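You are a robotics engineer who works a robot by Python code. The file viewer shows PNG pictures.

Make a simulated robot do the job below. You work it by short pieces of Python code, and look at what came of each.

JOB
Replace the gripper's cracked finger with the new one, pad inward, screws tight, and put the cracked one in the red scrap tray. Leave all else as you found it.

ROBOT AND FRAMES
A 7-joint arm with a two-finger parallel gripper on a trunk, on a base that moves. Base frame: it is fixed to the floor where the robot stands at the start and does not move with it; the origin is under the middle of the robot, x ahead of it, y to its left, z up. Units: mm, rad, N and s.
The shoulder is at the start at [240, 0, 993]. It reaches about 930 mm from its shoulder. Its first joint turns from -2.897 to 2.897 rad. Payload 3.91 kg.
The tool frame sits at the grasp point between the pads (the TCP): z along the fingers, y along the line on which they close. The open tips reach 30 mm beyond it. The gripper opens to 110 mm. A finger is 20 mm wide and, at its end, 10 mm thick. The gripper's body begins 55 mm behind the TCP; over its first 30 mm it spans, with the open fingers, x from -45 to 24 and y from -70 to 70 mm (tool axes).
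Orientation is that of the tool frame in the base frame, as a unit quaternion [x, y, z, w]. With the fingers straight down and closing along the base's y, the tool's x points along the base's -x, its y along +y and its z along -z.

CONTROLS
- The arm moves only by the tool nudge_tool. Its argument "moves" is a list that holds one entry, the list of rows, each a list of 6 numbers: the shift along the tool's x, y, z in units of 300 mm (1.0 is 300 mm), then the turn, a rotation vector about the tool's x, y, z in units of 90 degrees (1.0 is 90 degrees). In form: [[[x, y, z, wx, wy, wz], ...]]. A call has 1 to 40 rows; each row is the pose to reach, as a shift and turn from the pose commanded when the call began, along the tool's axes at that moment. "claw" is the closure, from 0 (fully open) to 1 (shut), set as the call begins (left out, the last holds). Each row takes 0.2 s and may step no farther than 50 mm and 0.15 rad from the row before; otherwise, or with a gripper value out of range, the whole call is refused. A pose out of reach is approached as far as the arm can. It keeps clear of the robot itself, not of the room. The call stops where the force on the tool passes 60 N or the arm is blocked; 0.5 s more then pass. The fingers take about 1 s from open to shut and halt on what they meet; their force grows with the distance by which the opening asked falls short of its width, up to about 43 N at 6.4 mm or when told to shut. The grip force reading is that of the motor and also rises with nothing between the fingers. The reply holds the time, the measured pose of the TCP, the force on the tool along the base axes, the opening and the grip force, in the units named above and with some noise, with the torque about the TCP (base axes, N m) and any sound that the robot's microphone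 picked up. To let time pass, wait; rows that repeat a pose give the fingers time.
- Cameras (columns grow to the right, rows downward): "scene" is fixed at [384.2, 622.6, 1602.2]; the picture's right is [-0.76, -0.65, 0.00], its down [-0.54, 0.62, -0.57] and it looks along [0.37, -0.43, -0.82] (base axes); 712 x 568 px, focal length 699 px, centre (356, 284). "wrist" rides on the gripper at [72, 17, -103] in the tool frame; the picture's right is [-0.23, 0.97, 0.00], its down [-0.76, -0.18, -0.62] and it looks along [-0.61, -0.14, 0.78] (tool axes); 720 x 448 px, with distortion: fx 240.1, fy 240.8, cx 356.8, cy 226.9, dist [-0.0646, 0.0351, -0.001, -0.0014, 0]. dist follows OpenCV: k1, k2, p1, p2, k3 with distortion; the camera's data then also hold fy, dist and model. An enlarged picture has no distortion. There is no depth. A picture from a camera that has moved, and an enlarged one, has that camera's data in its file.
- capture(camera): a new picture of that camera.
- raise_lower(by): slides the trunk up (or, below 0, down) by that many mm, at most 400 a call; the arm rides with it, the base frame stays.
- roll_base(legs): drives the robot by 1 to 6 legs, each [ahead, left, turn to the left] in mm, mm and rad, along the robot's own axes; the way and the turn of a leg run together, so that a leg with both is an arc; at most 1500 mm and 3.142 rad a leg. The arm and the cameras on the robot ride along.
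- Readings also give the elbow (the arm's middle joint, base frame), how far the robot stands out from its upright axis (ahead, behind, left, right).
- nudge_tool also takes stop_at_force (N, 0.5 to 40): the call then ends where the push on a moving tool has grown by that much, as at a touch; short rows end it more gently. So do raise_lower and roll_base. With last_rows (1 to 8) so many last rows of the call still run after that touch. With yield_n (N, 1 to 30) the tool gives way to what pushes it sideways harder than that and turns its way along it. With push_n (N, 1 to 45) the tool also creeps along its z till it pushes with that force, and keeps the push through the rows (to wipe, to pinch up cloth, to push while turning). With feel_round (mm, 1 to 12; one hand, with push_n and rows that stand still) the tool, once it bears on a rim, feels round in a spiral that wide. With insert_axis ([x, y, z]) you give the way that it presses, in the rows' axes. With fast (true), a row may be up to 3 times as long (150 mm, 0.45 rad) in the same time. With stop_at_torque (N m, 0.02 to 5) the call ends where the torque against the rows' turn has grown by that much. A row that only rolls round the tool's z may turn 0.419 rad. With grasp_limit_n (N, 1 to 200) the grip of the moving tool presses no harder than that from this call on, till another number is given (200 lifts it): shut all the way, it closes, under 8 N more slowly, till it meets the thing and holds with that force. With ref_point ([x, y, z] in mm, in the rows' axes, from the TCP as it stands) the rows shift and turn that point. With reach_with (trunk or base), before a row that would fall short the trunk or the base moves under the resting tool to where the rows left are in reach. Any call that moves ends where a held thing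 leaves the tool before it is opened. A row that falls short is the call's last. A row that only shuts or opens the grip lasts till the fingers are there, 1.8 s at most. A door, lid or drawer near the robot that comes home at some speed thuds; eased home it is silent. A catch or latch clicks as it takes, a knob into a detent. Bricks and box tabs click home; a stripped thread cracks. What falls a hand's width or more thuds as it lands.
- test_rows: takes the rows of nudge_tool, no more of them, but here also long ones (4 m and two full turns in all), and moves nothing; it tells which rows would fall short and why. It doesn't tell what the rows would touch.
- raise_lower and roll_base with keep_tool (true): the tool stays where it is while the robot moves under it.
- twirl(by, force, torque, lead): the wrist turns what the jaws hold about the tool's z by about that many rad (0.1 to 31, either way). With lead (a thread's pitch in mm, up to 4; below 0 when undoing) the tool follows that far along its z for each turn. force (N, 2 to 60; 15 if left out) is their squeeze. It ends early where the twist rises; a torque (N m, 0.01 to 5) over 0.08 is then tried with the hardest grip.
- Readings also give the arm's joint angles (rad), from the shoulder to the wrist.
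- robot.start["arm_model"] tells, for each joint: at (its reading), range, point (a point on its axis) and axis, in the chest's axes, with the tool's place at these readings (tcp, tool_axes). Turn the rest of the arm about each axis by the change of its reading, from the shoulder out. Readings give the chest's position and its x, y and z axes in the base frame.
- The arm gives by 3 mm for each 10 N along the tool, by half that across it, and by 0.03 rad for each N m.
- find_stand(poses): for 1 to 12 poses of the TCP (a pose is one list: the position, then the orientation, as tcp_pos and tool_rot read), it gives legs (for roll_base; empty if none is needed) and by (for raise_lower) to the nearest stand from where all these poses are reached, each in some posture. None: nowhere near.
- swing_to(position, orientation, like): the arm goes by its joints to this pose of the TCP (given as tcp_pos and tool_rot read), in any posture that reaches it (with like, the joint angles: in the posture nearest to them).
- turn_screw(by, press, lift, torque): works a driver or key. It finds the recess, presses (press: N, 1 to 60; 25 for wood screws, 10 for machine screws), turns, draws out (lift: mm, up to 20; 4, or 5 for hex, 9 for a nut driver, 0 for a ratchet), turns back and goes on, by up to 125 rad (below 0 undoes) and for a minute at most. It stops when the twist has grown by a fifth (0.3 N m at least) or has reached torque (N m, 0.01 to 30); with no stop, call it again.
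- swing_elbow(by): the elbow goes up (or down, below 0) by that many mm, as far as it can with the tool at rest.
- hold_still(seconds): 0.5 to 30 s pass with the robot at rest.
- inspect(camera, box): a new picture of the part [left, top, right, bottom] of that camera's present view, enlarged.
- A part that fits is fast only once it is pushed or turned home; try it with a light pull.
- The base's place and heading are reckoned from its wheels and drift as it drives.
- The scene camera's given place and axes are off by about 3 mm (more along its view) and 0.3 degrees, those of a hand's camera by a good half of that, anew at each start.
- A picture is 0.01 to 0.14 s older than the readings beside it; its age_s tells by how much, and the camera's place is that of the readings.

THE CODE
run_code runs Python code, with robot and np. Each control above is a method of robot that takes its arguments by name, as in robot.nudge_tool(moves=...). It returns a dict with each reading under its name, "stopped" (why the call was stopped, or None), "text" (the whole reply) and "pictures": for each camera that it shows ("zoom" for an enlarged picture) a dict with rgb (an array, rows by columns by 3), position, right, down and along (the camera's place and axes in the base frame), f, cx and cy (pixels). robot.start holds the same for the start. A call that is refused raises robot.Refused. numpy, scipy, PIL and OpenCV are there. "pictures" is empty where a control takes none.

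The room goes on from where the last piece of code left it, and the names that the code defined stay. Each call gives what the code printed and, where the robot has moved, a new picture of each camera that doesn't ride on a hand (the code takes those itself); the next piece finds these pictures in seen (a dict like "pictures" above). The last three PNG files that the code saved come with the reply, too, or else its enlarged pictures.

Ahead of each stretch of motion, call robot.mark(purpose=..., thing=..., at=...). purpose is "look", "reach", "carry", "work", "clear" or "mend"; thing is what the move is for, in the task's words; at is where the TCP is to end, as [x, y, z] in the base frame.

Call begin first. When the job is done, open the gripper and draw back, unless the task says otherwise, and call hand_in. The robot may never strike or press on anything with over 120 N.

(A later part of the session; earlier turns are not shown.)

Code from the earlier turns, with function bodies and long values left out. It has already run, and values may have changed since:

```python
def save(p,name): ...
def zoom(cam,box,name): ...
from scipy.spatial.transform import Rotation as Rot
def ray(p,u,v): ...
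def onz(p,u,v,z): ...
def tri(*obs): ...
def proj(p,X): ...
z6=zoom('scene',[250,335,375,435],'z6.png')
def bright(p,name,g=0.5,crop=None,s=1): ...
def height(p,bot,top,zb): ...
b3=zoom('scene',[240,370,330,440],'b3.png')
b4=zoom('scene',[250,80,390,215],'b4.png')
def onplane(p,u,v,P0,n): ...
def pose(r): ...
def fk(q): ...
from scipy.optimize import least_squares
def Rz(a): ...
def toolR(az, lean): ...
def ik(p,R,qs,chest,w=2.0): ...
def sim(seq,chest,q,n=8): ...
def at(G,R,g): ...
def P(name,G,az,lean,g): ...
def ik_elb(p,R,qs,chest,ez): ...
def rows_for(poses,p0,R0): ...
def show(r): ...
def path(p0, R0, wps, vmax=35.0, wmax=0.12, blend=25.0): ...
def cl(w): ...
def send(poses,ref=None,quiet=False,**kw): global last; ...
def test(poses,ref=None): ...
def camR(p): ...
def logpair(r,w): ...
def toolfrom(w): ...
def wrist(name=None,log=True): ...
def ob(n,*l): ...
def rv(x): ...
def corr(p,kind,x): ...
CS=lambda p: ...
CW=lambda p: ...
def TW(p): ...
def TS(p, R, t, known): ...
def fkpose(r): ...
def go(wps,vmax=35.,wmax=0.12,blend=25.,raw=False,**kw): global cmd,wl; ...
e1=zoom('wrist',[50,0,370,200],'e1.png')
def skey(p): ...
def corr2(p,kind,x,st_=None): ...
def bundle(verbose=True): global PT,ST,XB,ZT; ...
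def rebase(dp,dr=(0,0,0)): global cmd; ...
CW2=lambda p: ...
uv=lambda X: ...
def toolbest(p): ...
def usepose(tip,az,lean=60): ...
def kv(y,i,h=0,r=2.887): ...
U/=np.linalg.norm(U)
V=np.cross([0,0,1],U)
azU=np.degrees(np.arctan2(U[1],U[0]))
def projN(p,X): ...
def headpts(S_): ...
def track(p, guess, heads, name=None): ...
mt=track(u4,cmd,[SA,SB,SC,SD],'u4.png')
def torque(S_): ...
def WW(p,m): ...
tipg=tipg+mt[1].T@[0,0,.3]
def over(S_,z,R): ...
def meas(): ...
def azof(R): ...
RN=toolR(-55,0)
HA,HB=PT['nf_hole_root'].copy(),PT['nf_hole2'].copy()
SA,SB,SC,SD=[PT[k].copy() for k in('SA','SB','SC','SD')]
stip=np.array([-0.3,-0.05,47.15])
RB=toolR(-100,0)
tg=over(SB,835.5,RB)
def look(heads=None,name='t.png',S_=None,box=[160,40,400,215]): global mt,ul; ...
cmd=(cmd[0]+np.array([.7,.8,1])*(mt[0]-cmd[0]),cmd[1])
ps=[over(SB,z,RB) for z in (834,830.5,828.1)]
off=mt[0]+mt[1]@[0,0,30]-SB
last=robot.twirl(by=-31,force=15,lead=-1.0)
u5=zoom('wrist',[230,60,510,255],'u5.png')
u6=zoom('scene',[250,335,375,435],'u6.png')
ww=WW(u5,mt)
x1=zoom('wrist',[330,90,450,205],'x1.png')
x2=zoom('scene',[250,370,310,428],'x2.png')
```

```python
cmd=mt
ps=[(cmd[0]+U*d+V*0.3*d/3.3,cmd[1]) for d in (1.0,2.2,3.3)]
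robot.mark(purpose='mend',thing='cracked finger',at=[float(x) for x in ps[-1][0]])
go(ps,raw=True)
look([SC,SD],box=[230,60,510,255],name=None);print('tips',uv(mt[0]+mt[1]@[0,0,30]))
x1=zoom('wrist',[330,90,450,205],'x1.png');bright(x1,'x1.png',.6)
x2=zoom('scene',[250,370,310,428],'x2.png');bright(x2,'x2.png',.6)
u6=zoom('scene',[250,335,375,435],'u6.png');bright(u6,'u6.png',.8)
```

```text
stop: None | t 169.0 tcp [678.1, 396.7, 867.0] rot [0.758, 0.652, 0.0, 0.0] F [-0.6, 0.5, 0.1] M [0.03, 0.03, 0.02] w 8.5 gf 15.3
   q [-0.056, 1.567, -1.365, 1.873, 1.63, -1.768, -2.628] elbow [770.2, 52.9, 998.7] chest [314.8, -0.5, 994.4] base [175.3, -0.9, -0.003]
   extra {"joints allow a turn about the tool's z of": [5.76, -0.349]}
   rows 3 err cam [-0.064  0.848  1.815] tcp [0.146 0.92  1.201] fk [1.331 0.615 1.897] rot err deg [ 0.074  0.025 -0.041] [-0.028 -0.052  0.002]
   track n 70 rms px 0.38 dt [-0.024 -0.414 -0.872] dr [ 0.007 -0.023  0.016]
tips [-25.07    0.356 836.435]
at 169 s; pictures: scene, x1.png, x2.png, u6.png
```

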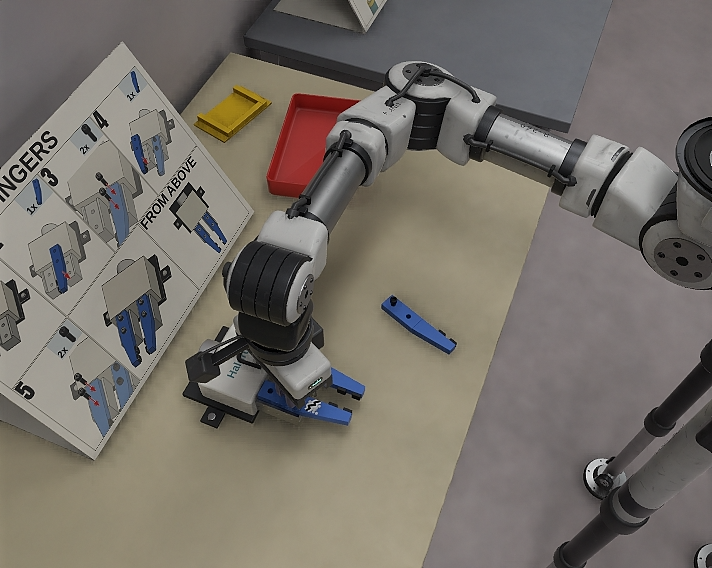

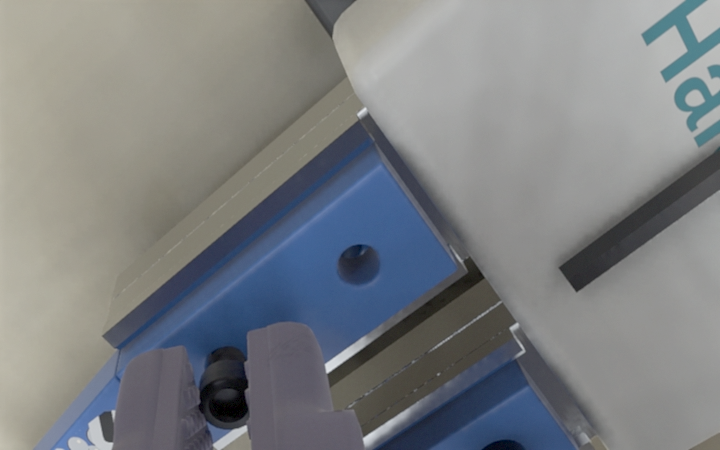

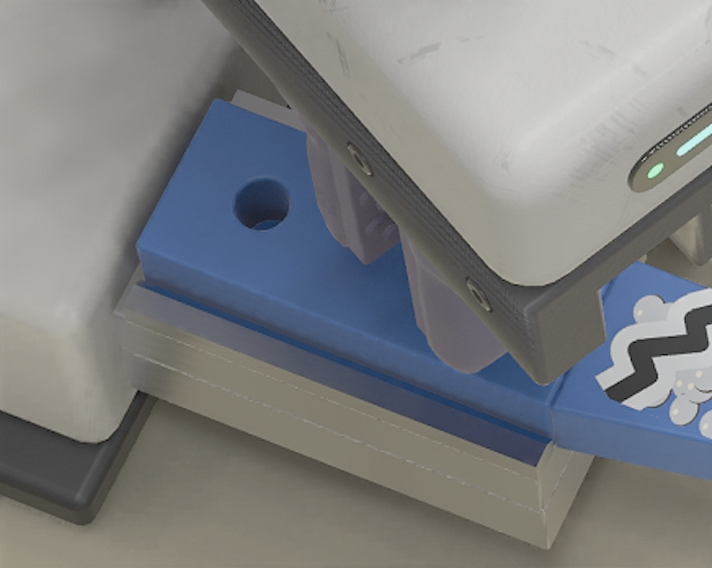

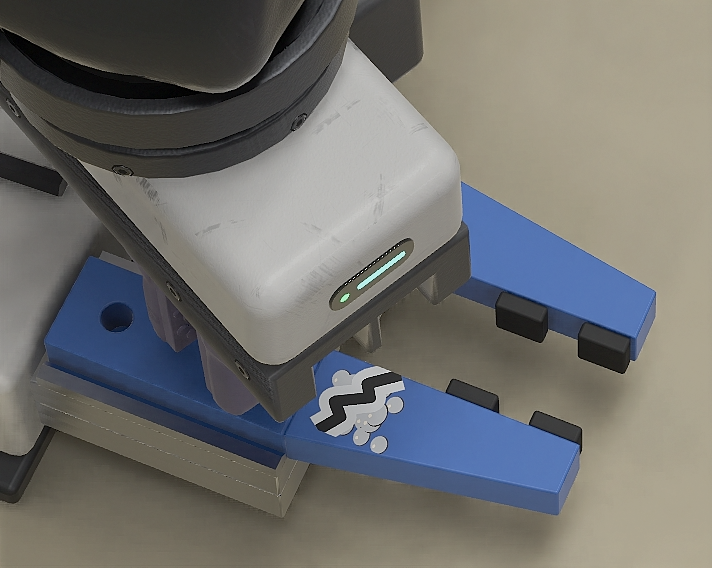

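```python
ps=[(cmd[0]-U*0.6+[0,0,h],cmd[1]) for h in (0.6,2.5,4.8)]
robot.mark(purpose='carry',thing='front screw',at=[float(x) for x in at(HB+[0,0,-11],RN,stip)])
go(ps,raw=True)
look([SC,SD],box=[230,60,510,255],name=None);print('tips',uv(mt[0]+mt[1]@[0,0,30]))
x1=zoom('wrist',[330,90,450,205],'x1.png');bright(x1,'x1.png',.6)
u6=zoom('scene',[250,335,375,435],'u6.png');bright(u6,'u6.png',.8)
```

```text
stop: None | t 170.2 tcp [677.9, 396.7, 871.8] rot [0.758, 0.652, 0.0, 0.0] F [-0.7, 0.4, 0.0] M [0.03, -0.01, 0.03] w 8.5 gf 15.6
   q [-0.045, 1.621, -1.395, 1.869, 1.674, -1.723, -2.634] elbow [773.6, 50.2, 1018.1] chest [314.6, -0.4, 994.9] base [175.3, -0.9, -0.003]
   extra {"joints allow a turn about the tool's z of": [5.76, -0.349]}
   rows 3 err cam [0.029 0.759 1.39 ] tcp [0.514 1.113 1.201] fk [2.957 0.277 1.699] rot err deg [0.065 0.158 0.096] [-0.028 -0.052  0.002]
   track n 90 rms px 0.50 dt [ 0.125 -0.355 -0.574] dr [ 0.005 -0.024  0.035]
tips [-25.308   0.347 841.321]
at 170 s; pictures: scene, x1.png, u6.png
```

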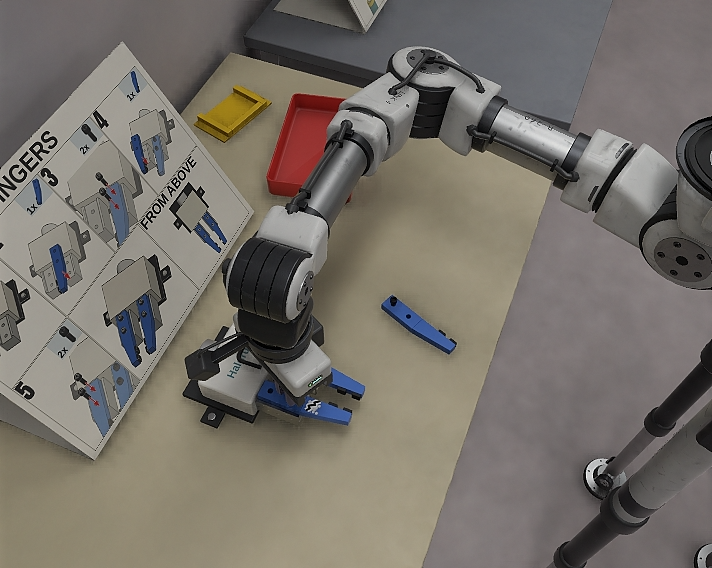

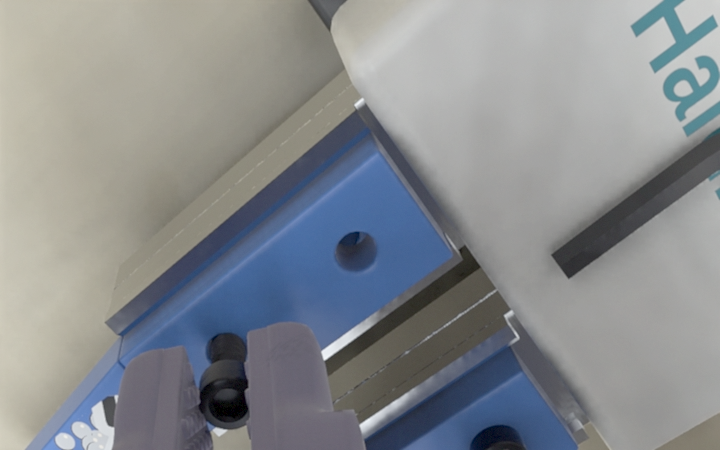

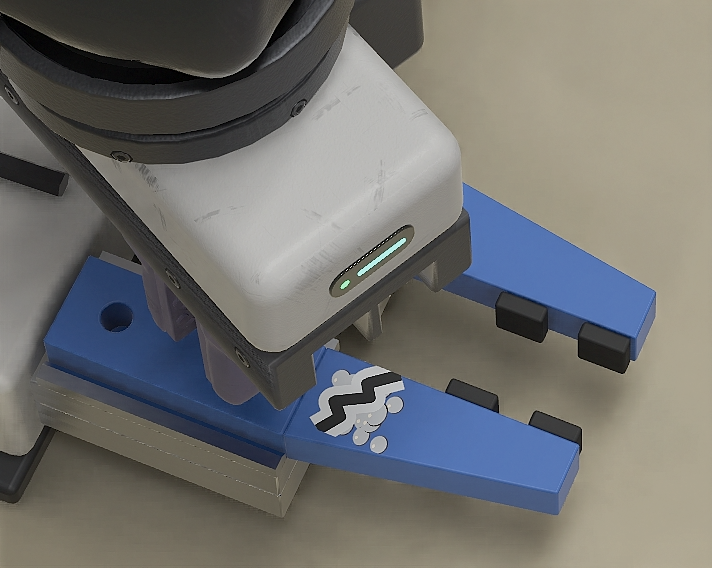

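```python
rebase([0,0.3,0.6])
RN=toolR(-40,0)
tg=(at(HB+[0,0,3],RN,stip),RN)
ps=[(cmd[0]+[0,0,h],cmd[1]) for h in (1.5,4)]+path(cmd[0]+[0,0,4],cmd[1],[(cmd[0]+[0,0,27],cmd[1]),over(HB+[0,40,0],850,toolR(-22,0)),over(HB,824,RN),tg],vmax=30,wmax=.13,blend=13)
robot.mark(purpose='carry',thing='front screw',at=[float(x) for x in at(HB+[0,0,-11],RN,stip)])
go(ps,raw=True)
v3=zoom('wrist',[310,150,410,212],'v3.png');bright(v3,'v3.png',.6)
v4=zoom('scene',[380,290,430,330],'v4.png');bright(v4,'v4.png',.6)
print(proj(CS(v4),HB),proj(CS(v4),HB+[0,0,3]),proj(CS(v4),HB+[0,0,25]),proj(TW(v3),stip),proj(TW(v3),stip+[0,0,3]))
```

```text
stop: None | t 175.0 tcp [656.4, 193.6, 841.0] rot [0.941, -0.339, -0.002, 0.003] F [0.1, 1.2, -0.5] M [-0.02, 0.02, 0.0] w 8.5 gf 15.6
   q [0.557, 1.703, -1.44, 2.431, 1.763, -1.557, -0.567] elbow [735.0, -161.1, 1047.1] chest [312.5, -0.2, 993.1] base [175.3, -0.9, -0.003]
   extra {"joints allow a turn about the tool's z of": [3.665, -2.443]}
   rows 22 err cam [-0.582 -1.155  0.217] tcp [ 1.02   0.077 -0.109] fk [-0.401  0.532 -0.132] rot err deg [-0.226  0.202  0.343] [-0.245  0.333  0.376]
[405.557 376.195] [407.671 359.597] [423.518 235.162] [337.619 199.301] [337.58  184.959]
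at 175 s; pictures: scene, v3.png, v4.png
```

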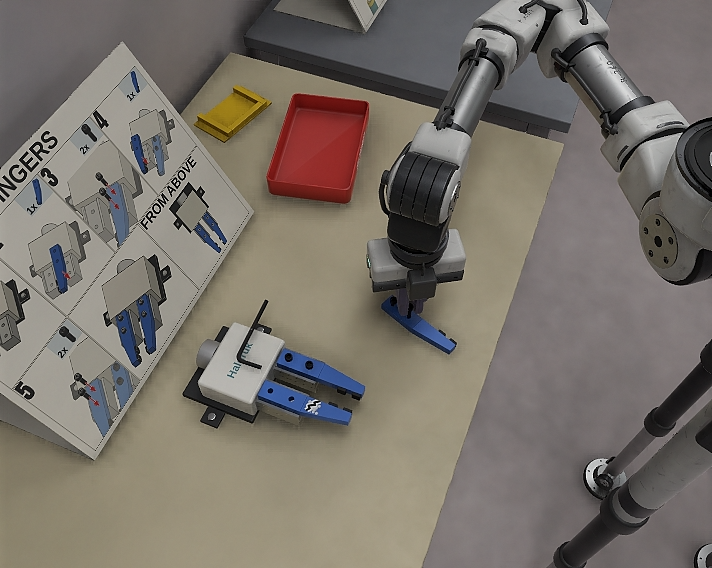

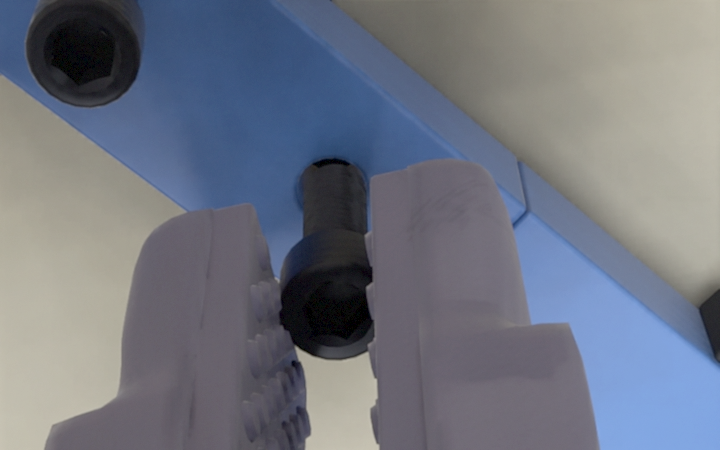

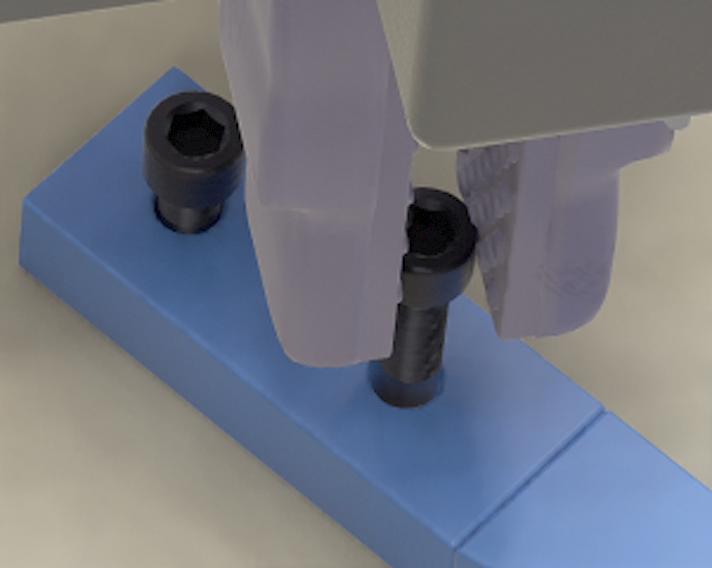

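```python
ps=[(cmd[0]+[-0.05,0.45,-h],RN) for h in (0.8,3.5,7.5,11.3,13.2)]
robot.mark(purpose='carry',thing='front screw',at=[float(x) for x in ps[-1][0]])
go(ps,raw=True,stop_at_force=4)
v3=zoom('wrist',[310,150,410,212],'v3.png');bright(v3,'v3.png',.6)
v4=zoom('scene',[380,290,430,330],'v4.png');bright(v4,'v4.png',.6)
u6=zoom('scene',[250,335,375,435],'u6.png');bright(u6,'u6.png',.8)
TR=[onz(CS(b4),u,v,ZT+31) for u,v in [(243,56),(563,92),(485,462),(131,417)]];print(TR,np.mean(TR,0))
```

```text
stop: None | t 176.5 tcp [657.1, 194.2, 829.6] rot [0.941, -0.339, 0.001, -0.001] F [-1.0, -0.2, 0.5] M [-0.05, 0.06, 0.0] w 8.5 gf 15.4
   q [0.555, 1.688, -1.477, 2.438, 1.717, -1.543, -0.564] elbow [733.9, -158.3, 1039.7] chest [312.5, -0.2, 993.1] base [175.3, -0.9, -0.003]
   extra {"joints allow a turn about the tool's z of": [3.665, -2.443]}
   rows 5 err cam [ 1.653 -0.59   0.769] tcp [1.77  0.227 1.691] fk [0.76  0.601 0.259] rot err deg [ 0.043 -0.213  0.304] [ 0.068 -0.147  0.376]
[array([1066.918,  -13.887,  809.976]), array([957.369, -81.41 , 809.976]), array([852.965,  85.494, 809.976]), array([963.444, 152.905, 809.976])] [960.174  35.775 809.976]
at 177 s; pictures: scene, v3.png, v4.png, u6.png
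```

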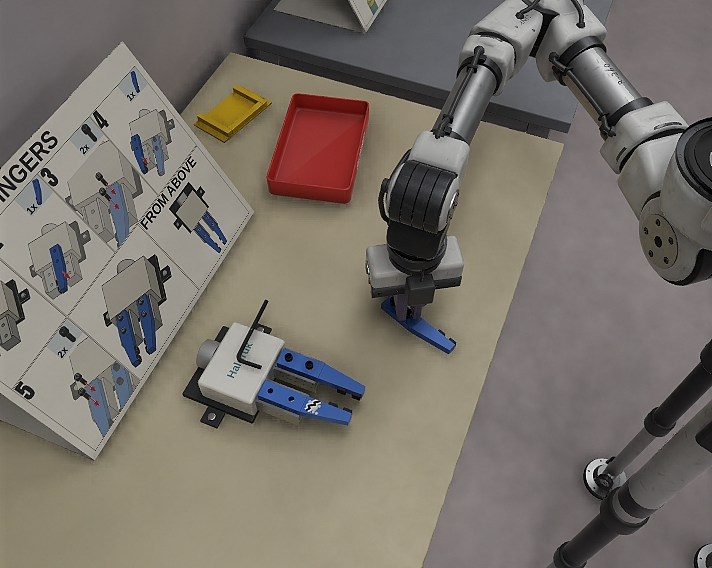

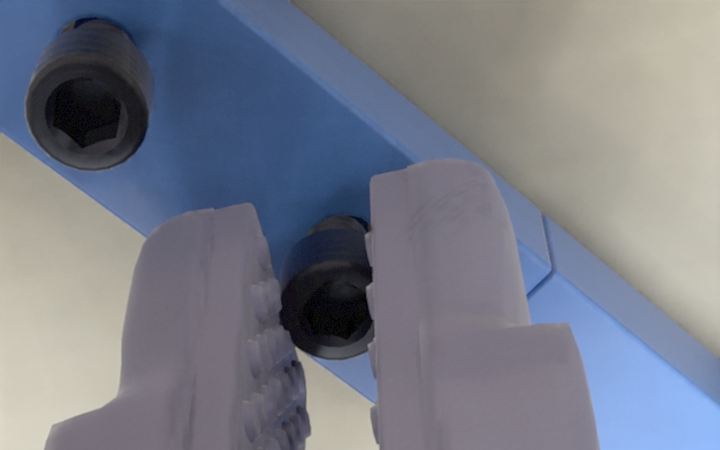

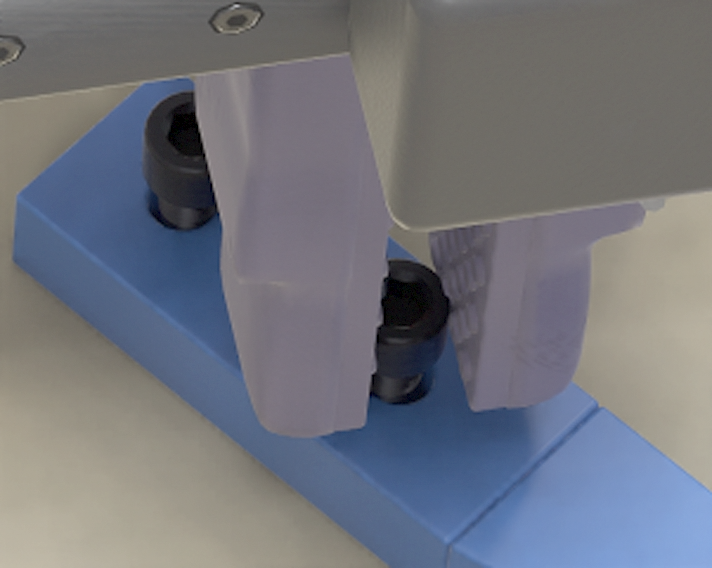

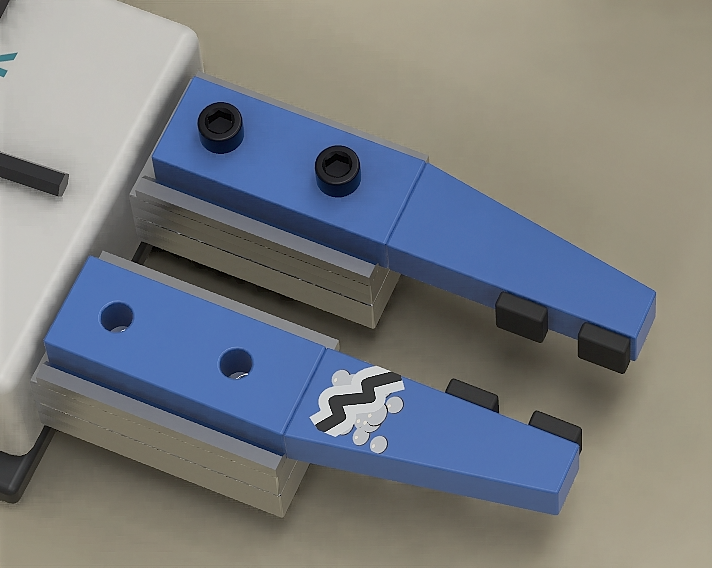

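```python
RF=toolR(azU,0)
GF=SA-U*30+V*0.3
tg=over(GF,832,RF)
robot.mark(purpose='reach',thing='cracked finger',at=[float(x) for x in over(GF,819.6,RF)[0]])
ps=[cmd]+path(*cmd,[(cmd[0]+[0,0,25],cmd[1]),over(HB+[5,60,0],852,toolR(-22,0)),over(GF,852,RF),tg],vmax=35,blend=14)
go(ps,raw=True,claw=cl(32))
look([SC,SD],box=[180,20,540,245]);print('tips',uv(mt[0]+mt[1]@[0,0,30]),azof(mt[1])-azU)
```

```text
stop: None | t 180.1 tcp [674.4, 395.6, 863.2] rot [0.986, 0.165, -0.001, 0.0] F [-0.4, -0.1, -0.8] M [-0.01, 0.03, 0.02] w 31.5 gf 0.1
   q [-0.035, 1.686, -1.461, 1.887, 1.714, -1.641, -1.539] elbow [770.0, 47.4, 1039.9] chest [312.4, -0.2, 993.3] base [175.3, -0.9, -0.003]
   extra {"joints allow a turn about the tool's z of": [4.712, -1.396]}
   rows 13 err cam [1.441 0.742 1.136] tcp [1.086 0.957 1.2  ] fk [0.208 0.431 0.965] rot err deg [ 0.035 -0.046  0.264] [-0.019  0.113  0.245]
   track n 104 rms px 0.49 dt [-0.524 -0.667  0.055] dr [ 0.034 -0.107  0.028]
tips [-29.188   0.244 833.223] 0.2546623949558935
at 180 s; pictures: scene, t.png
```

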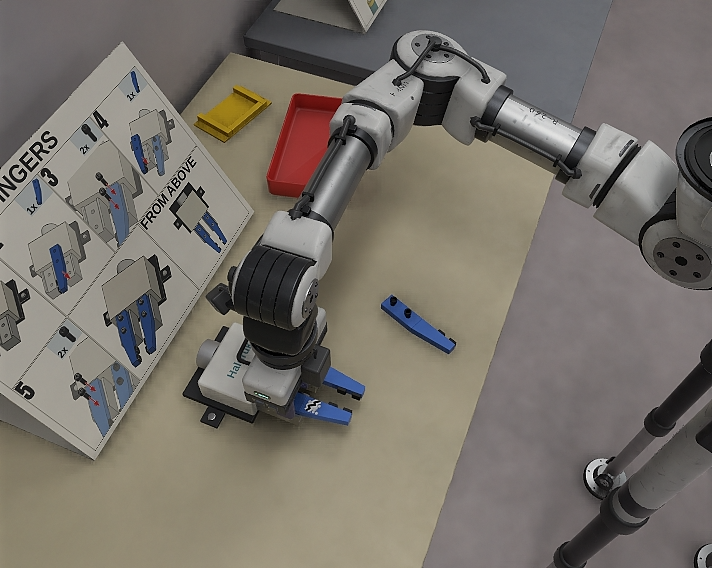

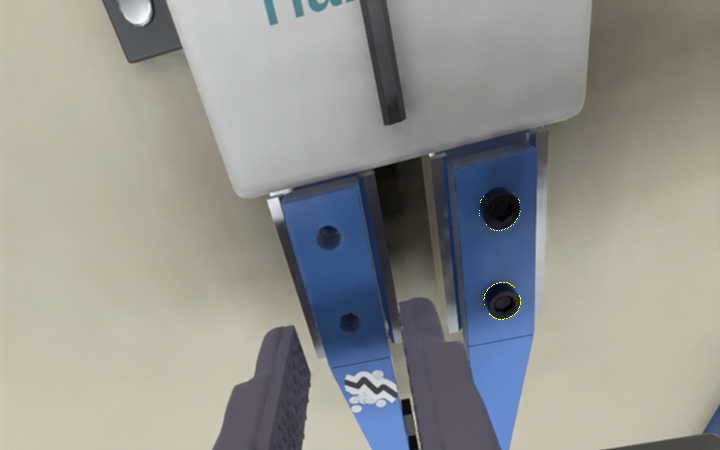

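```python
cmd=(mt[0],rv(np.radians([0,0,.2]))@cmd[1])
GF=SA-U*29.5+V*0.3
tg=over(GF,819.8,RF)
go([tg],vmax=8)
go([tg],raw=True,claw=1.0,grasp_limit_n=30)
assert 19<last['gripper_width']<23
TC=np.mean(TR,0);RTy=toolR(-22,0);GT=TC+RTy[:,0]*13+[-3,3,0]
hv=over(GT,796,RTy)
wps=[over(GF-U*1.5,856,RF),over(GT,850,RTy),hv]
test(path(*cmd,wps,blend=20),cmd)
robot.mark(purpose='carry',thing='cracked finger',at=[float(x) for x in over(GT,787,RTy)[0]])
go([over(GF-U*.4,822,RF),over(GF-U*.8,827,RF)]+path(*over(GF-U*.8,827,RF),wps,blend=20),raw=True)
y1=zoom('wrist',[130,0,590,285],'y1.png');y2=zoom('scene',[250,80,390,215],'y2.png');y3=zoom('scene',[250,370,320,426],'y3.png')
```

```text
stop: None | t 181.3 tcp [675.5, 394.9, 848.4] rot [0.986, 0.165, 0.0, -0.001] F [0.2, -1.8, 2.0] M [-0.08, 0.02, 0.0] w 31.7 gf 0.0
   q [-0.033, 1.667, -1.48, 1.895, 1.689, -1.625, -1.536] elbow [767.7, 49.2, 1030.0] chest [312.4, -0.2, 993.3] base [175.3, -0.9, -0.003]
   extra {"joints allow a turn about the tool's z of": [4.712, -1.396]}
   rows 4 err cam [-0.233 -0.607 -0.322] tcp [ 1.712  0.096 -1.4  ] fk [-0.184  0.543  0.292] rot err deg [ 0.126 -0.16   0.226] [0.113 0.019 0.245]
stop: None | t 182.3 tcp [675.9, 395.1, 848.5] rot [0.987, 0.162, -0.002, 0.0] F [-1.4, -0.3, 3.2] M [0.02, -0.1, 0.03] w 20.8 gf 28.5
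   q [-0.033, 1.665, -1.478, 1.892, 1.691, -1.628, -1.532] elbow [771.5, 45.1, 1031.4] chest [312.4, -0.1, 993.3] base [175.3, -0.9, -0.003]
   extra {'mean force': [0.27, -0.3, 2.72], "joints allow a turn about the tool's z of": [4.712, -1.396]}
   rows 1 err cam [-0.121  0.069 -0.634] tcp [ 2.112  0.296 -1.3  ] fk [0.28  0.551 0.592] rot err deg [ 0.141  0.142 -0.122] [-0.037  0.226 -0.112]
every row is in reach
stop: None | t 186.7 tcp [968.3, 34.7, 822.5] rot [0.982, -0.19, 0.0, 0.002] F [-0.2, -0.2, -1.1] M [-0.05, -0.01, 0.02] w 20.7 gf 28.0
   q [0.723, 1.587, -1.492, 1.574, 1.585, -1.651, -1.902] elbow [708.8, -213.1, 996.5] chest [311.4, -0.3, 990.6] base [175.3, -0.9, -0.003]
   extra {"joints allow a turn about the tool's z of": [4.887, -1.047]}
   rows 20 err cam [-1.213  0.019 -3.631] tcp [-0.927  0.795 -3.5  ] fk [-1.895  0.947 -3.025] rot err deg [-0.161 -0.011 -0.049] [-0.225  0.044  0.099]
at 187 s; pictures: scene, y1.png, y2.png, y3.png
```

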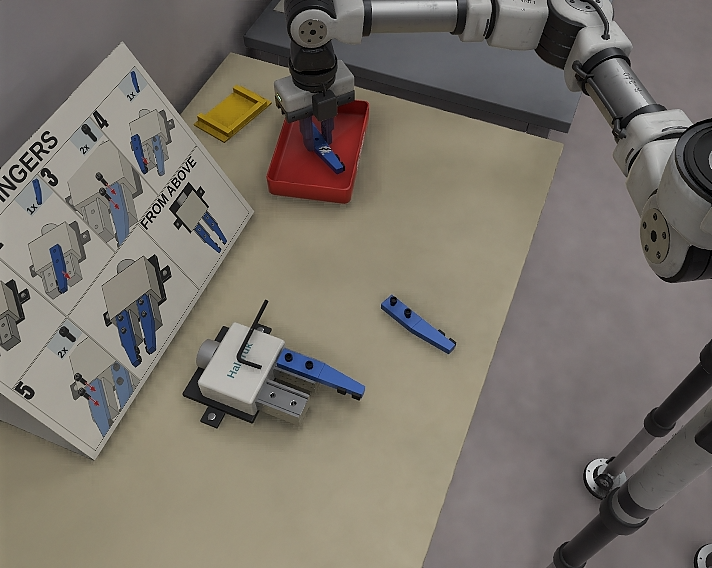

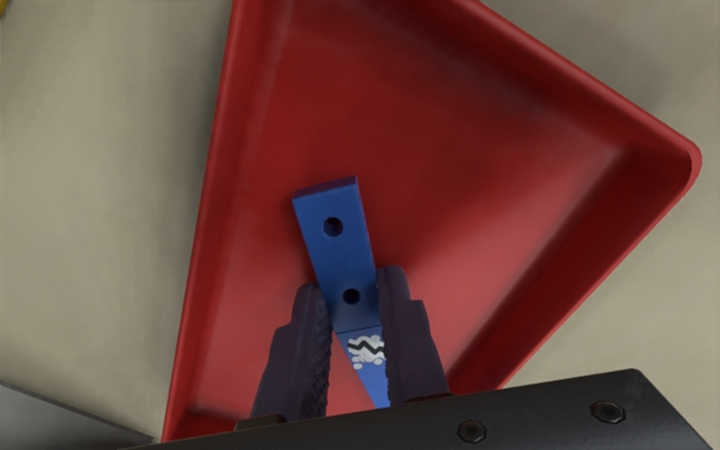

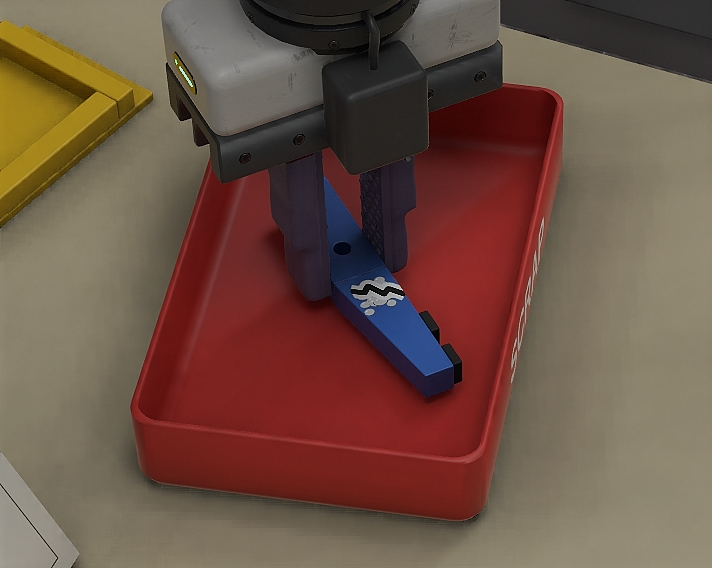

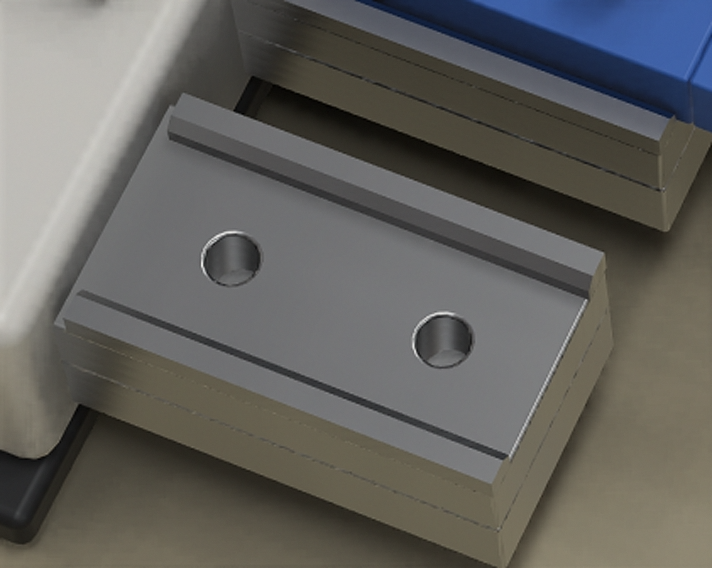

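```python
rebase([-1.5,0.3,-3.0])
ps=[(cmd[0]-[0,0,h],cmd[1]) for h in (2.5,5,6.5,7.2)]
go(ps,raw=True,stop_at_force=3)
n1=zoom('scene',[370,280,470,365],'n1.png')
print('jaw holes',uv(onz(CS(y3),232,258,815)),uv(onz(CS(y3),443,339,815)))
print([proj(CS(n1),PT[k]) for k in ('nf_root_pad_top','nf_root_out_top','nf_mid_pad_top','nf_mid_out_top','nf_tip_pad_top','nf_tip_out_top')])
```

```text
stop: None | t 187.8 tcp [968.6, 33.3, 818.0] rot [0.982, -0.191, -0.001, 0.002] F [-1.1, -1.3, 1.7] M [-0.01, 0.05, -0.01] w 20.7 gf 28.4
   q [0.724, 1.578, -1.497, 1.576, 1.58, -1.648, -1.904] elbow [707.2, -213.5, 996.5] chest [311.3, -0.3, 990.7] base [175.3, -0.9, -0.003]
   extra {"joints allow a turn about the tool's z of": [4.887, -1.047]}
   rows 4 err cam [ 0.132 -0.441  1.936] tcp [ 0.873 -0.905  2.2  ] fk [-1.419  0.728  1.957] rot err deg [-0.083  0.092  0.044] [-0.203  0.156 -0.013]
jaw holes [  0.198  -0.367 815.   ] [-27.747  -0.33  815.   ]
[array([170.979,  98.   ]), array([ 98.978, 160.295]), array([373.414, 259.736]), array([302.727, 325.008]), array([594.214, 433.859]), array([556.911, 469.874])]
at 188 s; pictures: scene, n1.png
```

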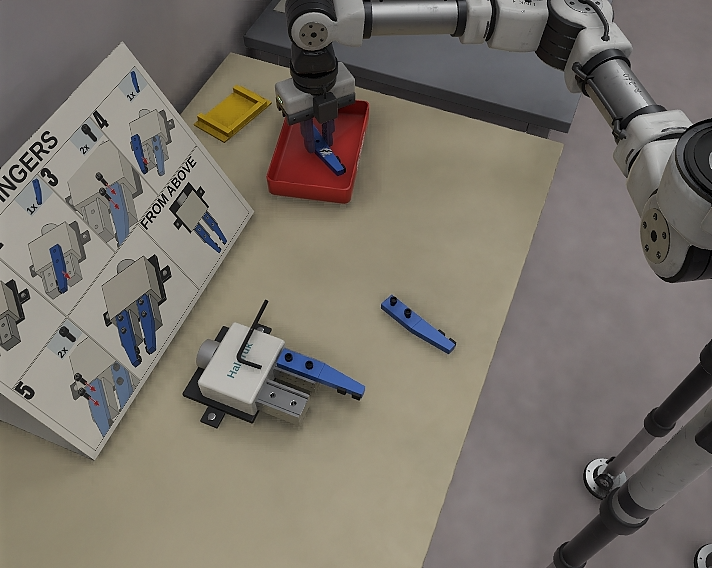

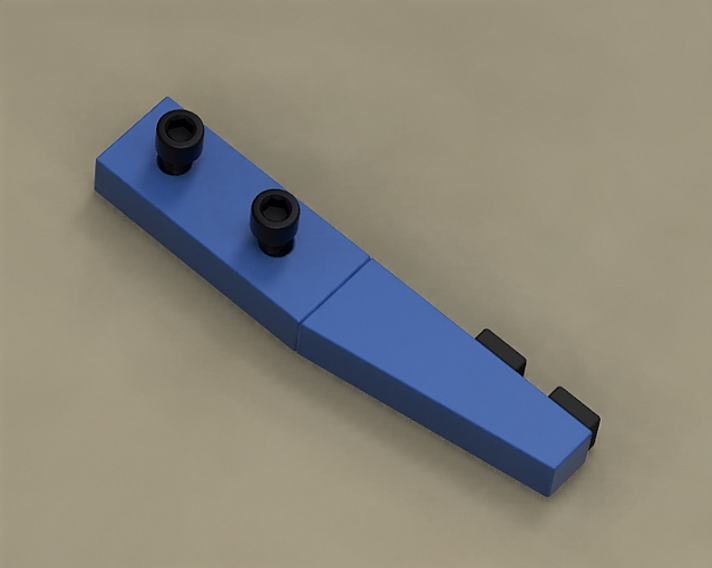

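```python
d=np.mean([onz(CS(n1),*q,791)-onz(CS(n1),*proj(CS(n1),PT[k]),791) for k,q in [('nf_root_pad_top',(168,96.5)),('nf_root_out_top',(96,158.5)),('nf_tip_pad_top',(591,432)),('nf_tip_out_top',(554,468))]],0);print(d)
HA2,HB2=HA+d,HB+d
e=PT['nf_root_pad_top']-PT['nf_tip_pad_top'];azN=np.degrees(np.arctan2(e[1],e[0]));print(azN,np.degrees(np.arctan2(*(HA-HB)[1::-1])))
RNF=toolR(azN,0);GN=HA2-RNF[:,0]*30
rebase([0,0,1.2])
robot.mark(purpose='clear',thing='cracked finger',at=[float(x) for x in cmd[0]+[0,0,45]])
go([cmd],raw=True,claw=cl(32))
robot.mark(purpose='reach',thing='new finger',at=[float(x) for x in over(GN,785.6,RNF)[0]])
go([(cmd[0]+[0,0,48],cmd[1]),over(GN,830,RNF),over(GN,806,RNF)],blend=20)
v5=zoom('wrist',[250,60,470,225],'v5.png');bright(v5,'v5.png',.7)
v6=zoom('scene',[370,280,470,365],'v6.png');bright(v6,'v6.png',.7)
y2=zoom('scene',[250,80,390,215],'y2.png')
```

```text
[0.712 0.073 0.   ]
-3.350418578239629 -3.3094295967498595
stop: None | t 188.6 tcp [968.3, 33.6, 817.7] rot [0.982, -0.19, -0.001, 0.003] F [0.1, -0.6, 0.8] M [-0.03, -0.01, 0.02] w 31.8 gf 0.1
   q [0.724, 1.576, -1.499, 1.576, 1.578, -1.648, -1.904] elbow [707.2, -213.5, 996.5] chest [311.4, -0.3, 990.6] base [175.3, -0.9, -0.003]
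   extra {'mean force': [-0.21, 0.18, 1.07], "joints allow a turn about the tool's z of": [4.887, -1.047]}
   rows 1 err cam [1.151 0.192 0.556] tcp [ 0.573 -0.605  0.7  ] fk [-1.536  0.422 -1.047] rot err deg [-0.116  0.134  0.052] [-0.316  0.178  0.099]
stop: None | t 192.1 tcp [655.9, 192.4, 837.7] rot [1.0, -0.029, 0.0, -0.001] F [0.0, 0.3, 0.6] M [-0.02, 0.0, 0.06] w 31.8 gf 0.0
   q [0.557, 1.642, -1.433, 2.44, 1.721, -1.602, -1.19] elbow [737.0, -162.1, 1021.4] chest [312.5, -1.3, 994.7] base [175.3, -0.9, -0.003]
   extra {"joints allow a turn about the tool's z of": [4.189, -1.745]}
   rows 15 err cam [ 1.288 -1.966  0.622] tcp [ 2.01  -1.564  1.7  ] fk [ 1.536 -2.056  1.718] rot err deg [ 0.162 -0.111  0.072] [ 0.114 -0.003  0.028]
at 192 s; pictures: scene, v5.png, v6.png, y2.png
```

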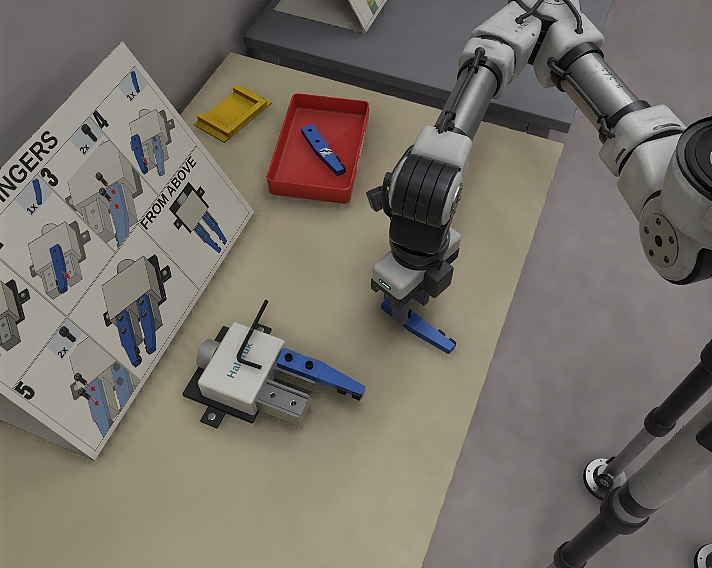

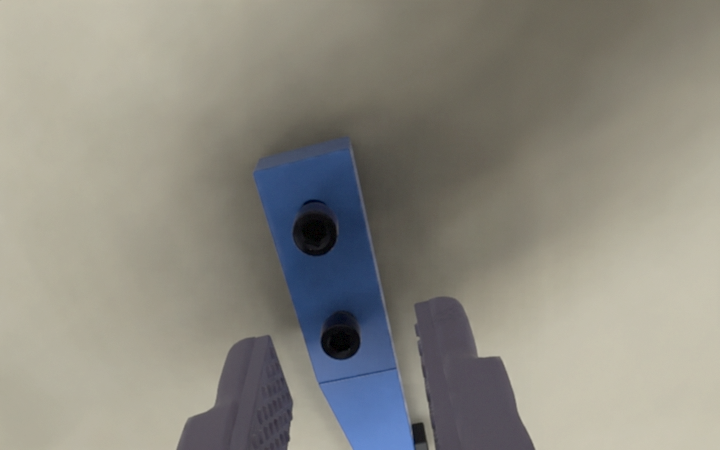

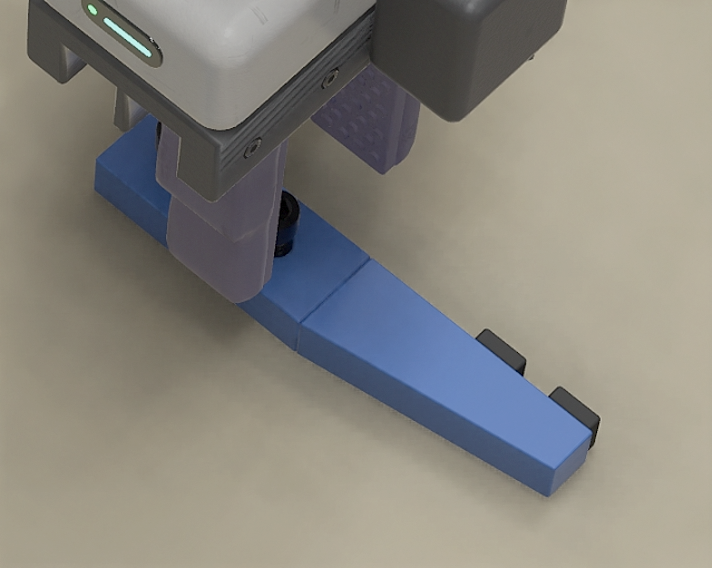

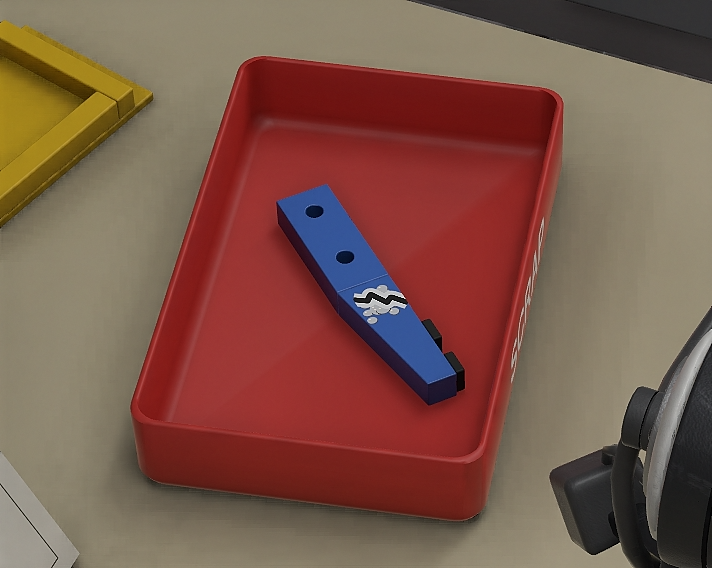

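```python
FP=dict(ro=(12,11,0),rp=(12,-11,0),mo=(-44,11,0),mp=(-44,-11,0),to=(-102,1,0),tp=(-102,-11,0))
def fitfinger(obs,t0,R0,sr=0.01):
    def f(y):
        R=rv(y[3:])@R0
        return np.r_[np.concatenate([proj(p,y[:3]+R@FP[k])-q for p,k,q in obs]),y[3:]/sr]
    s=least_squares(f,np.r_[t0,0,0,0]);print('   fit res',np.round(s.fun[:-3],1),'rot deg',np.degrees(s.x[3:]))
    return s.x[:3],rv(s.x[3:])@R0
Rf0=np.diag([1,-1,-1.])
tw=TW(v5);tf,Rf=fitfinger([(tw,'ro',(253,172)),(tw,'rp',(352,147)),(tw,'mo',(318,383)),(tw,'mp',(396,368))],[30,0,45],Rf0,.004);print(tf)
p_now=HA2-cmd[1]@tf;print(p_now-cmd[0])
cmd=(0.5*p_now+0.5*(cmd[0]+[1.0,-1.8,1.2]),cmd[1])
tg=over(GN,785.7,RNF)
go([tg],vmax=10)
go([tg],raw=True,claw=1.0,grasp_limit_n=30)
assert 19<last['gripper_width']<23
GF=SA-U*30
hv=over(GF-U*1.0,815+6.7+13,RF)
robot.mark(purpose='carry',thing='new finger',at=[float(x) for x in over(GF,821.7,RF)[0]])
wps=[over(GN,860,RNF),over(GF-U*2,860,RF),hv]
go([over(GN,787.5,RNF),over(GN,791,RNF)]+path(*over(GN,791,RNF),wps,vmax=28,blend=16),raw=True)
look([SC,SD],box=[250,60,470,225]);print('tips',uv(mt[0]+mt[1]@[0,0,30]),azof(mt[1])-azU)
v7=ul
v8=zoom('scene',[250,335,375,435],'v8.png');bright(v8,'v8.png',.8)
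```

```text
fit res [ 0.1 -0.3 -1.1  0.5 -0.1  0.2  1.3 -0.4] rot deg [ 0.001 -0.002  0.225]
[28.509 -1.54  46.096]
[ 1.399 -1.625  1.159]
stop: None | t 193.4 tcp [652.2, 194.1, 815.3] rot [1.0, -0.029, -0.001, -0.001] F [0.5, 0.6, 0.7] M [-0.02, -0.02, -0.01] w 31.8 gf 0.1
   q [0.546, 1.614, -1.497, 2.449, 1.656, -1.581, -1.178] elbow [738.8, -156.7, 1013.3] chest [312.6, -1.3, 994.7] base [175.3, -0.9, -0.003]
   extra {"joints allow a turn about the tool's z of": [4.189, -1.745]}
   rows 5 err cam [-0.897  1.096 -0.086] tcp [-1.69   0.136 -0.4  ] fk [-1.246  0.476  0.039] rot err deg [ 0.242 -0.061  0.057] [0.118 0.111 0.028]
stop: None | t 194.4 tcp [652.1, 194.2, 815.3] rot [1.0, -0.029, 0.0, -0.001] F [0.9, 0.3, -0.2] M [0.03, -0.02, 0.01] w 21.1 gf 28.7
   q [0.546, 1.614, -1.497, 2.449, 1.655, -1.581, -1.178] elbow [738.8, -156.7, 1013.3] chest [312.6, -1.3, 994.7] base [175.3, -0.9, -0.003]
   extra {'mean force': [-0.11, 0.01, 0.05], "joints allow a turn about the tool's z of": [4.189, -1.745]}
   rows 1 err cam [-0.882  1.158 -0.083] tcp [-1.79   0.236 -0.4  ] fk [-1.052  0.543  0.039] rot err deg [ 0.278 -0.07   0.059] [ 0.114 -0.003  0.028]
stop: None | t 197.9 tcp [672.8, 394.8, 865.8] rot [0.987, 0.162, -0.001, 0.0] F [-0.1, 0.8, -1.6] M [0.01, 0.0, 0.03] w 21.1 gf 28.4
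   q [-0.037, 1.702, -1.466, 1.885, 1.73, -1.63, -1.531] elbow [770.2, 50.5, 1043.5] chest [313.0, -0.3, 993.2] base [175.3, -0.9, -0.003]
   extra {"joints allow a turn about the tool's z of": [4.712, -1.396]}
   rows 15 err cam [0.266 1.885 0.252] tcp [0.336 0.763 1.1  ] fk [-0.018  1.894  0.708] rot err deg [ 0.111  0.051 -0.125] [-0.019  0.113 -0.112]
   track n 94 rms px 0.51 dt [-0.764 -0.002  0.331] dr [ 0.033 -0.144  0.083]
tips [-30.956   1.428 835.707] -0.11849886705213919
at 198 s; pictures: scene, t.png, v8.png
```

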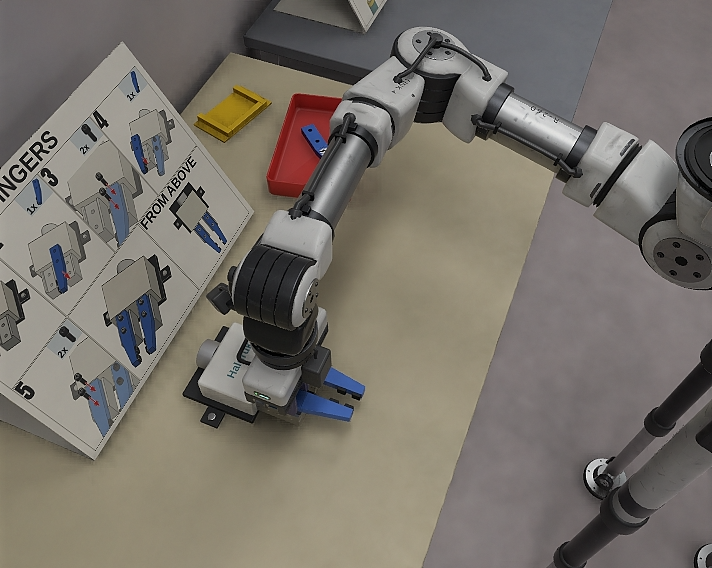

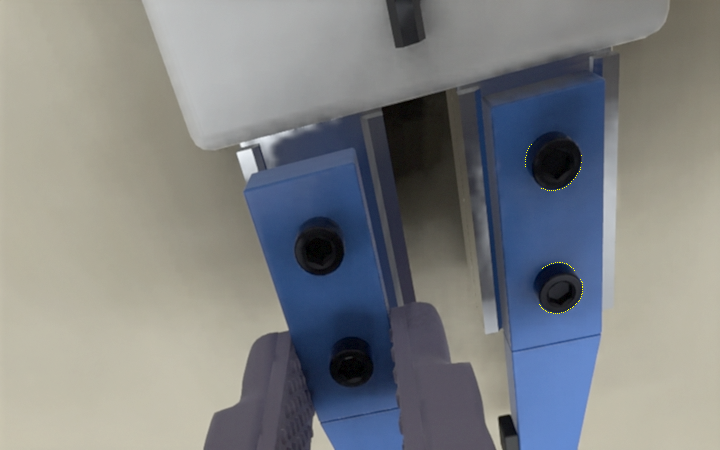

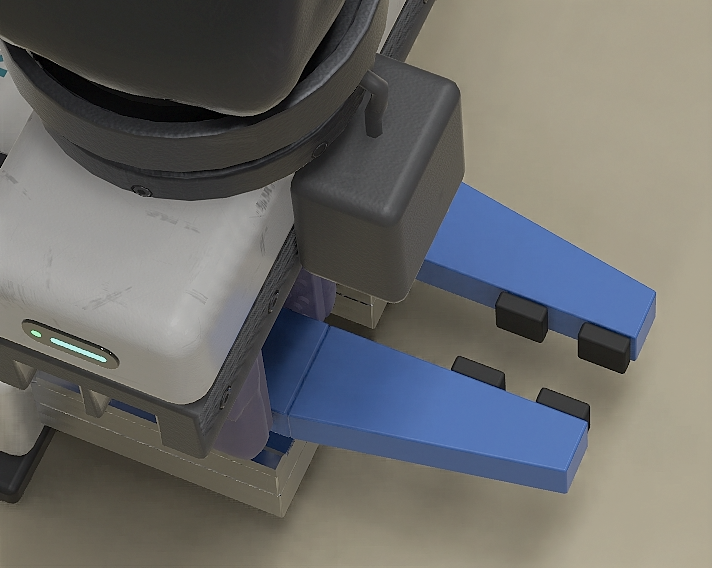

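```python
RW=np.c_[U,V,[0,0,1]];A0=np.array([SA[0],SA[1],827.0])
ww=WW(v7,mt)
print(proj(ww,PT['of_root_out']),proj(ww,PT['of_mid_in']))
old={k:uv(onz(CS(z6),*q,827.0)) for k,q in dict(rp=(99,258),ro=(55,341),mp=(335,348),mo=(294,436),tp=(589,446),to=(567,492)).items()};print(old)
sc=CS(v8)
tf,Rf=fitfinger([(ww,'ro',(245,190)),(ww,'rp',(358,163)),(ww,'mo',(321,422)),(sc,'mp',(330,326)),(sc,'mo',(289,415)),(sc,'tp',(587,423)),(sc,'to',(566,470))],A0+[0,0,14],RW)
print(uv(tf),'in tool',mt[1].T@(tf-mt[0]))
fg=mt[1].T@(tf-mt[0])
```

```text
[605.969  79.444] [513.629 351.149]
{'rp': array([ 11.631, -11.137, 827.   ]), 'ro': array([ 11.676,   9.857, 827.   ]), 'mp': array([-43.822, -10.977, 827.   ]), 'mo': array([-44.115,  10.52 , 827.   ]), 'tp': array([-101.934,  -10.574,  827.   ]), 'to': array([-101.57 ,    0.613,  827.   ])}
   fit res [-0.2 -0.3 -0.7 -1.3 -1.1  0.1  1.3 -1.6 -1.9 -0.2  2.2 -1.1  0.9  2.4] rot deg [ 0.13   0.153 -0.107]
[ -0.296   1.146 841.129] in tool [30.655  0.212 24.544]
at 198 s; pictures: none, as the robot has not moved
```

```python
c0=cmd[0]+0.1*U-1.2*V;Rr=rv(np.radians([-.05,-.1,0.1]))@cmd[1]
ps=[(c0-[0,0,h],Rr) for h in (1.5,5,8.5,11,13,14.6)]
robot.mark(purpose='carry',thing='new finger',at=[float(x) for x in ps[-1][0]])
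go(ps,raw=True,stop_at_force=5)
look([SC,SD],box=[250,60,470,225]);print('finger',uv(mt[0]+mt[1]@fg),azof(mt[1])-azU)
v9=zoom('wrist',[310,110,430,215],'v9.png');bright(v9,'v9.png',.6)
v8=zoom('scene',[250,335,375,435],'v8.png');bright(v8,'v8.png',.8)
```

```text
stop: None | t 199.4 tcp [674.8, 394.2, 851.4] rot [0.987, 0.162, -0.001, -0.001] F [0.1, -0.2, -0.7] M [0.06, -0.06, 0.0] w 21.1 gf 28.8
   q [-0.031, 1.681, -1.487, 1.897, 1.703, -1.616, -1.529] elbow [766.5, 46.6, 1033.4] chest [312.9, -0.3, 993.2] base [175.3, -0.9, -0.003]
   extra {"joints allow a turn about the tool's z of": [4.538, -1.396]}
   rows 6 err cam [0.276 1.424 1.513] tcp [1.856 1.267 1.3  ] fk [0.271 1.148 0.945] rot err deg [ 0.085  0.036 -0.358] [ 0.144  0.232 -0.212]
   track n 58 rms px 0.26 dt [-0.57  -0.091  0.703] dr [ 0.008 -0.047 -0.015]
finger [  0.652  -0.456 827.659] -0.18546918806031698
at 199 s; pictures: scene, t.png, v9.png, v8.png
```

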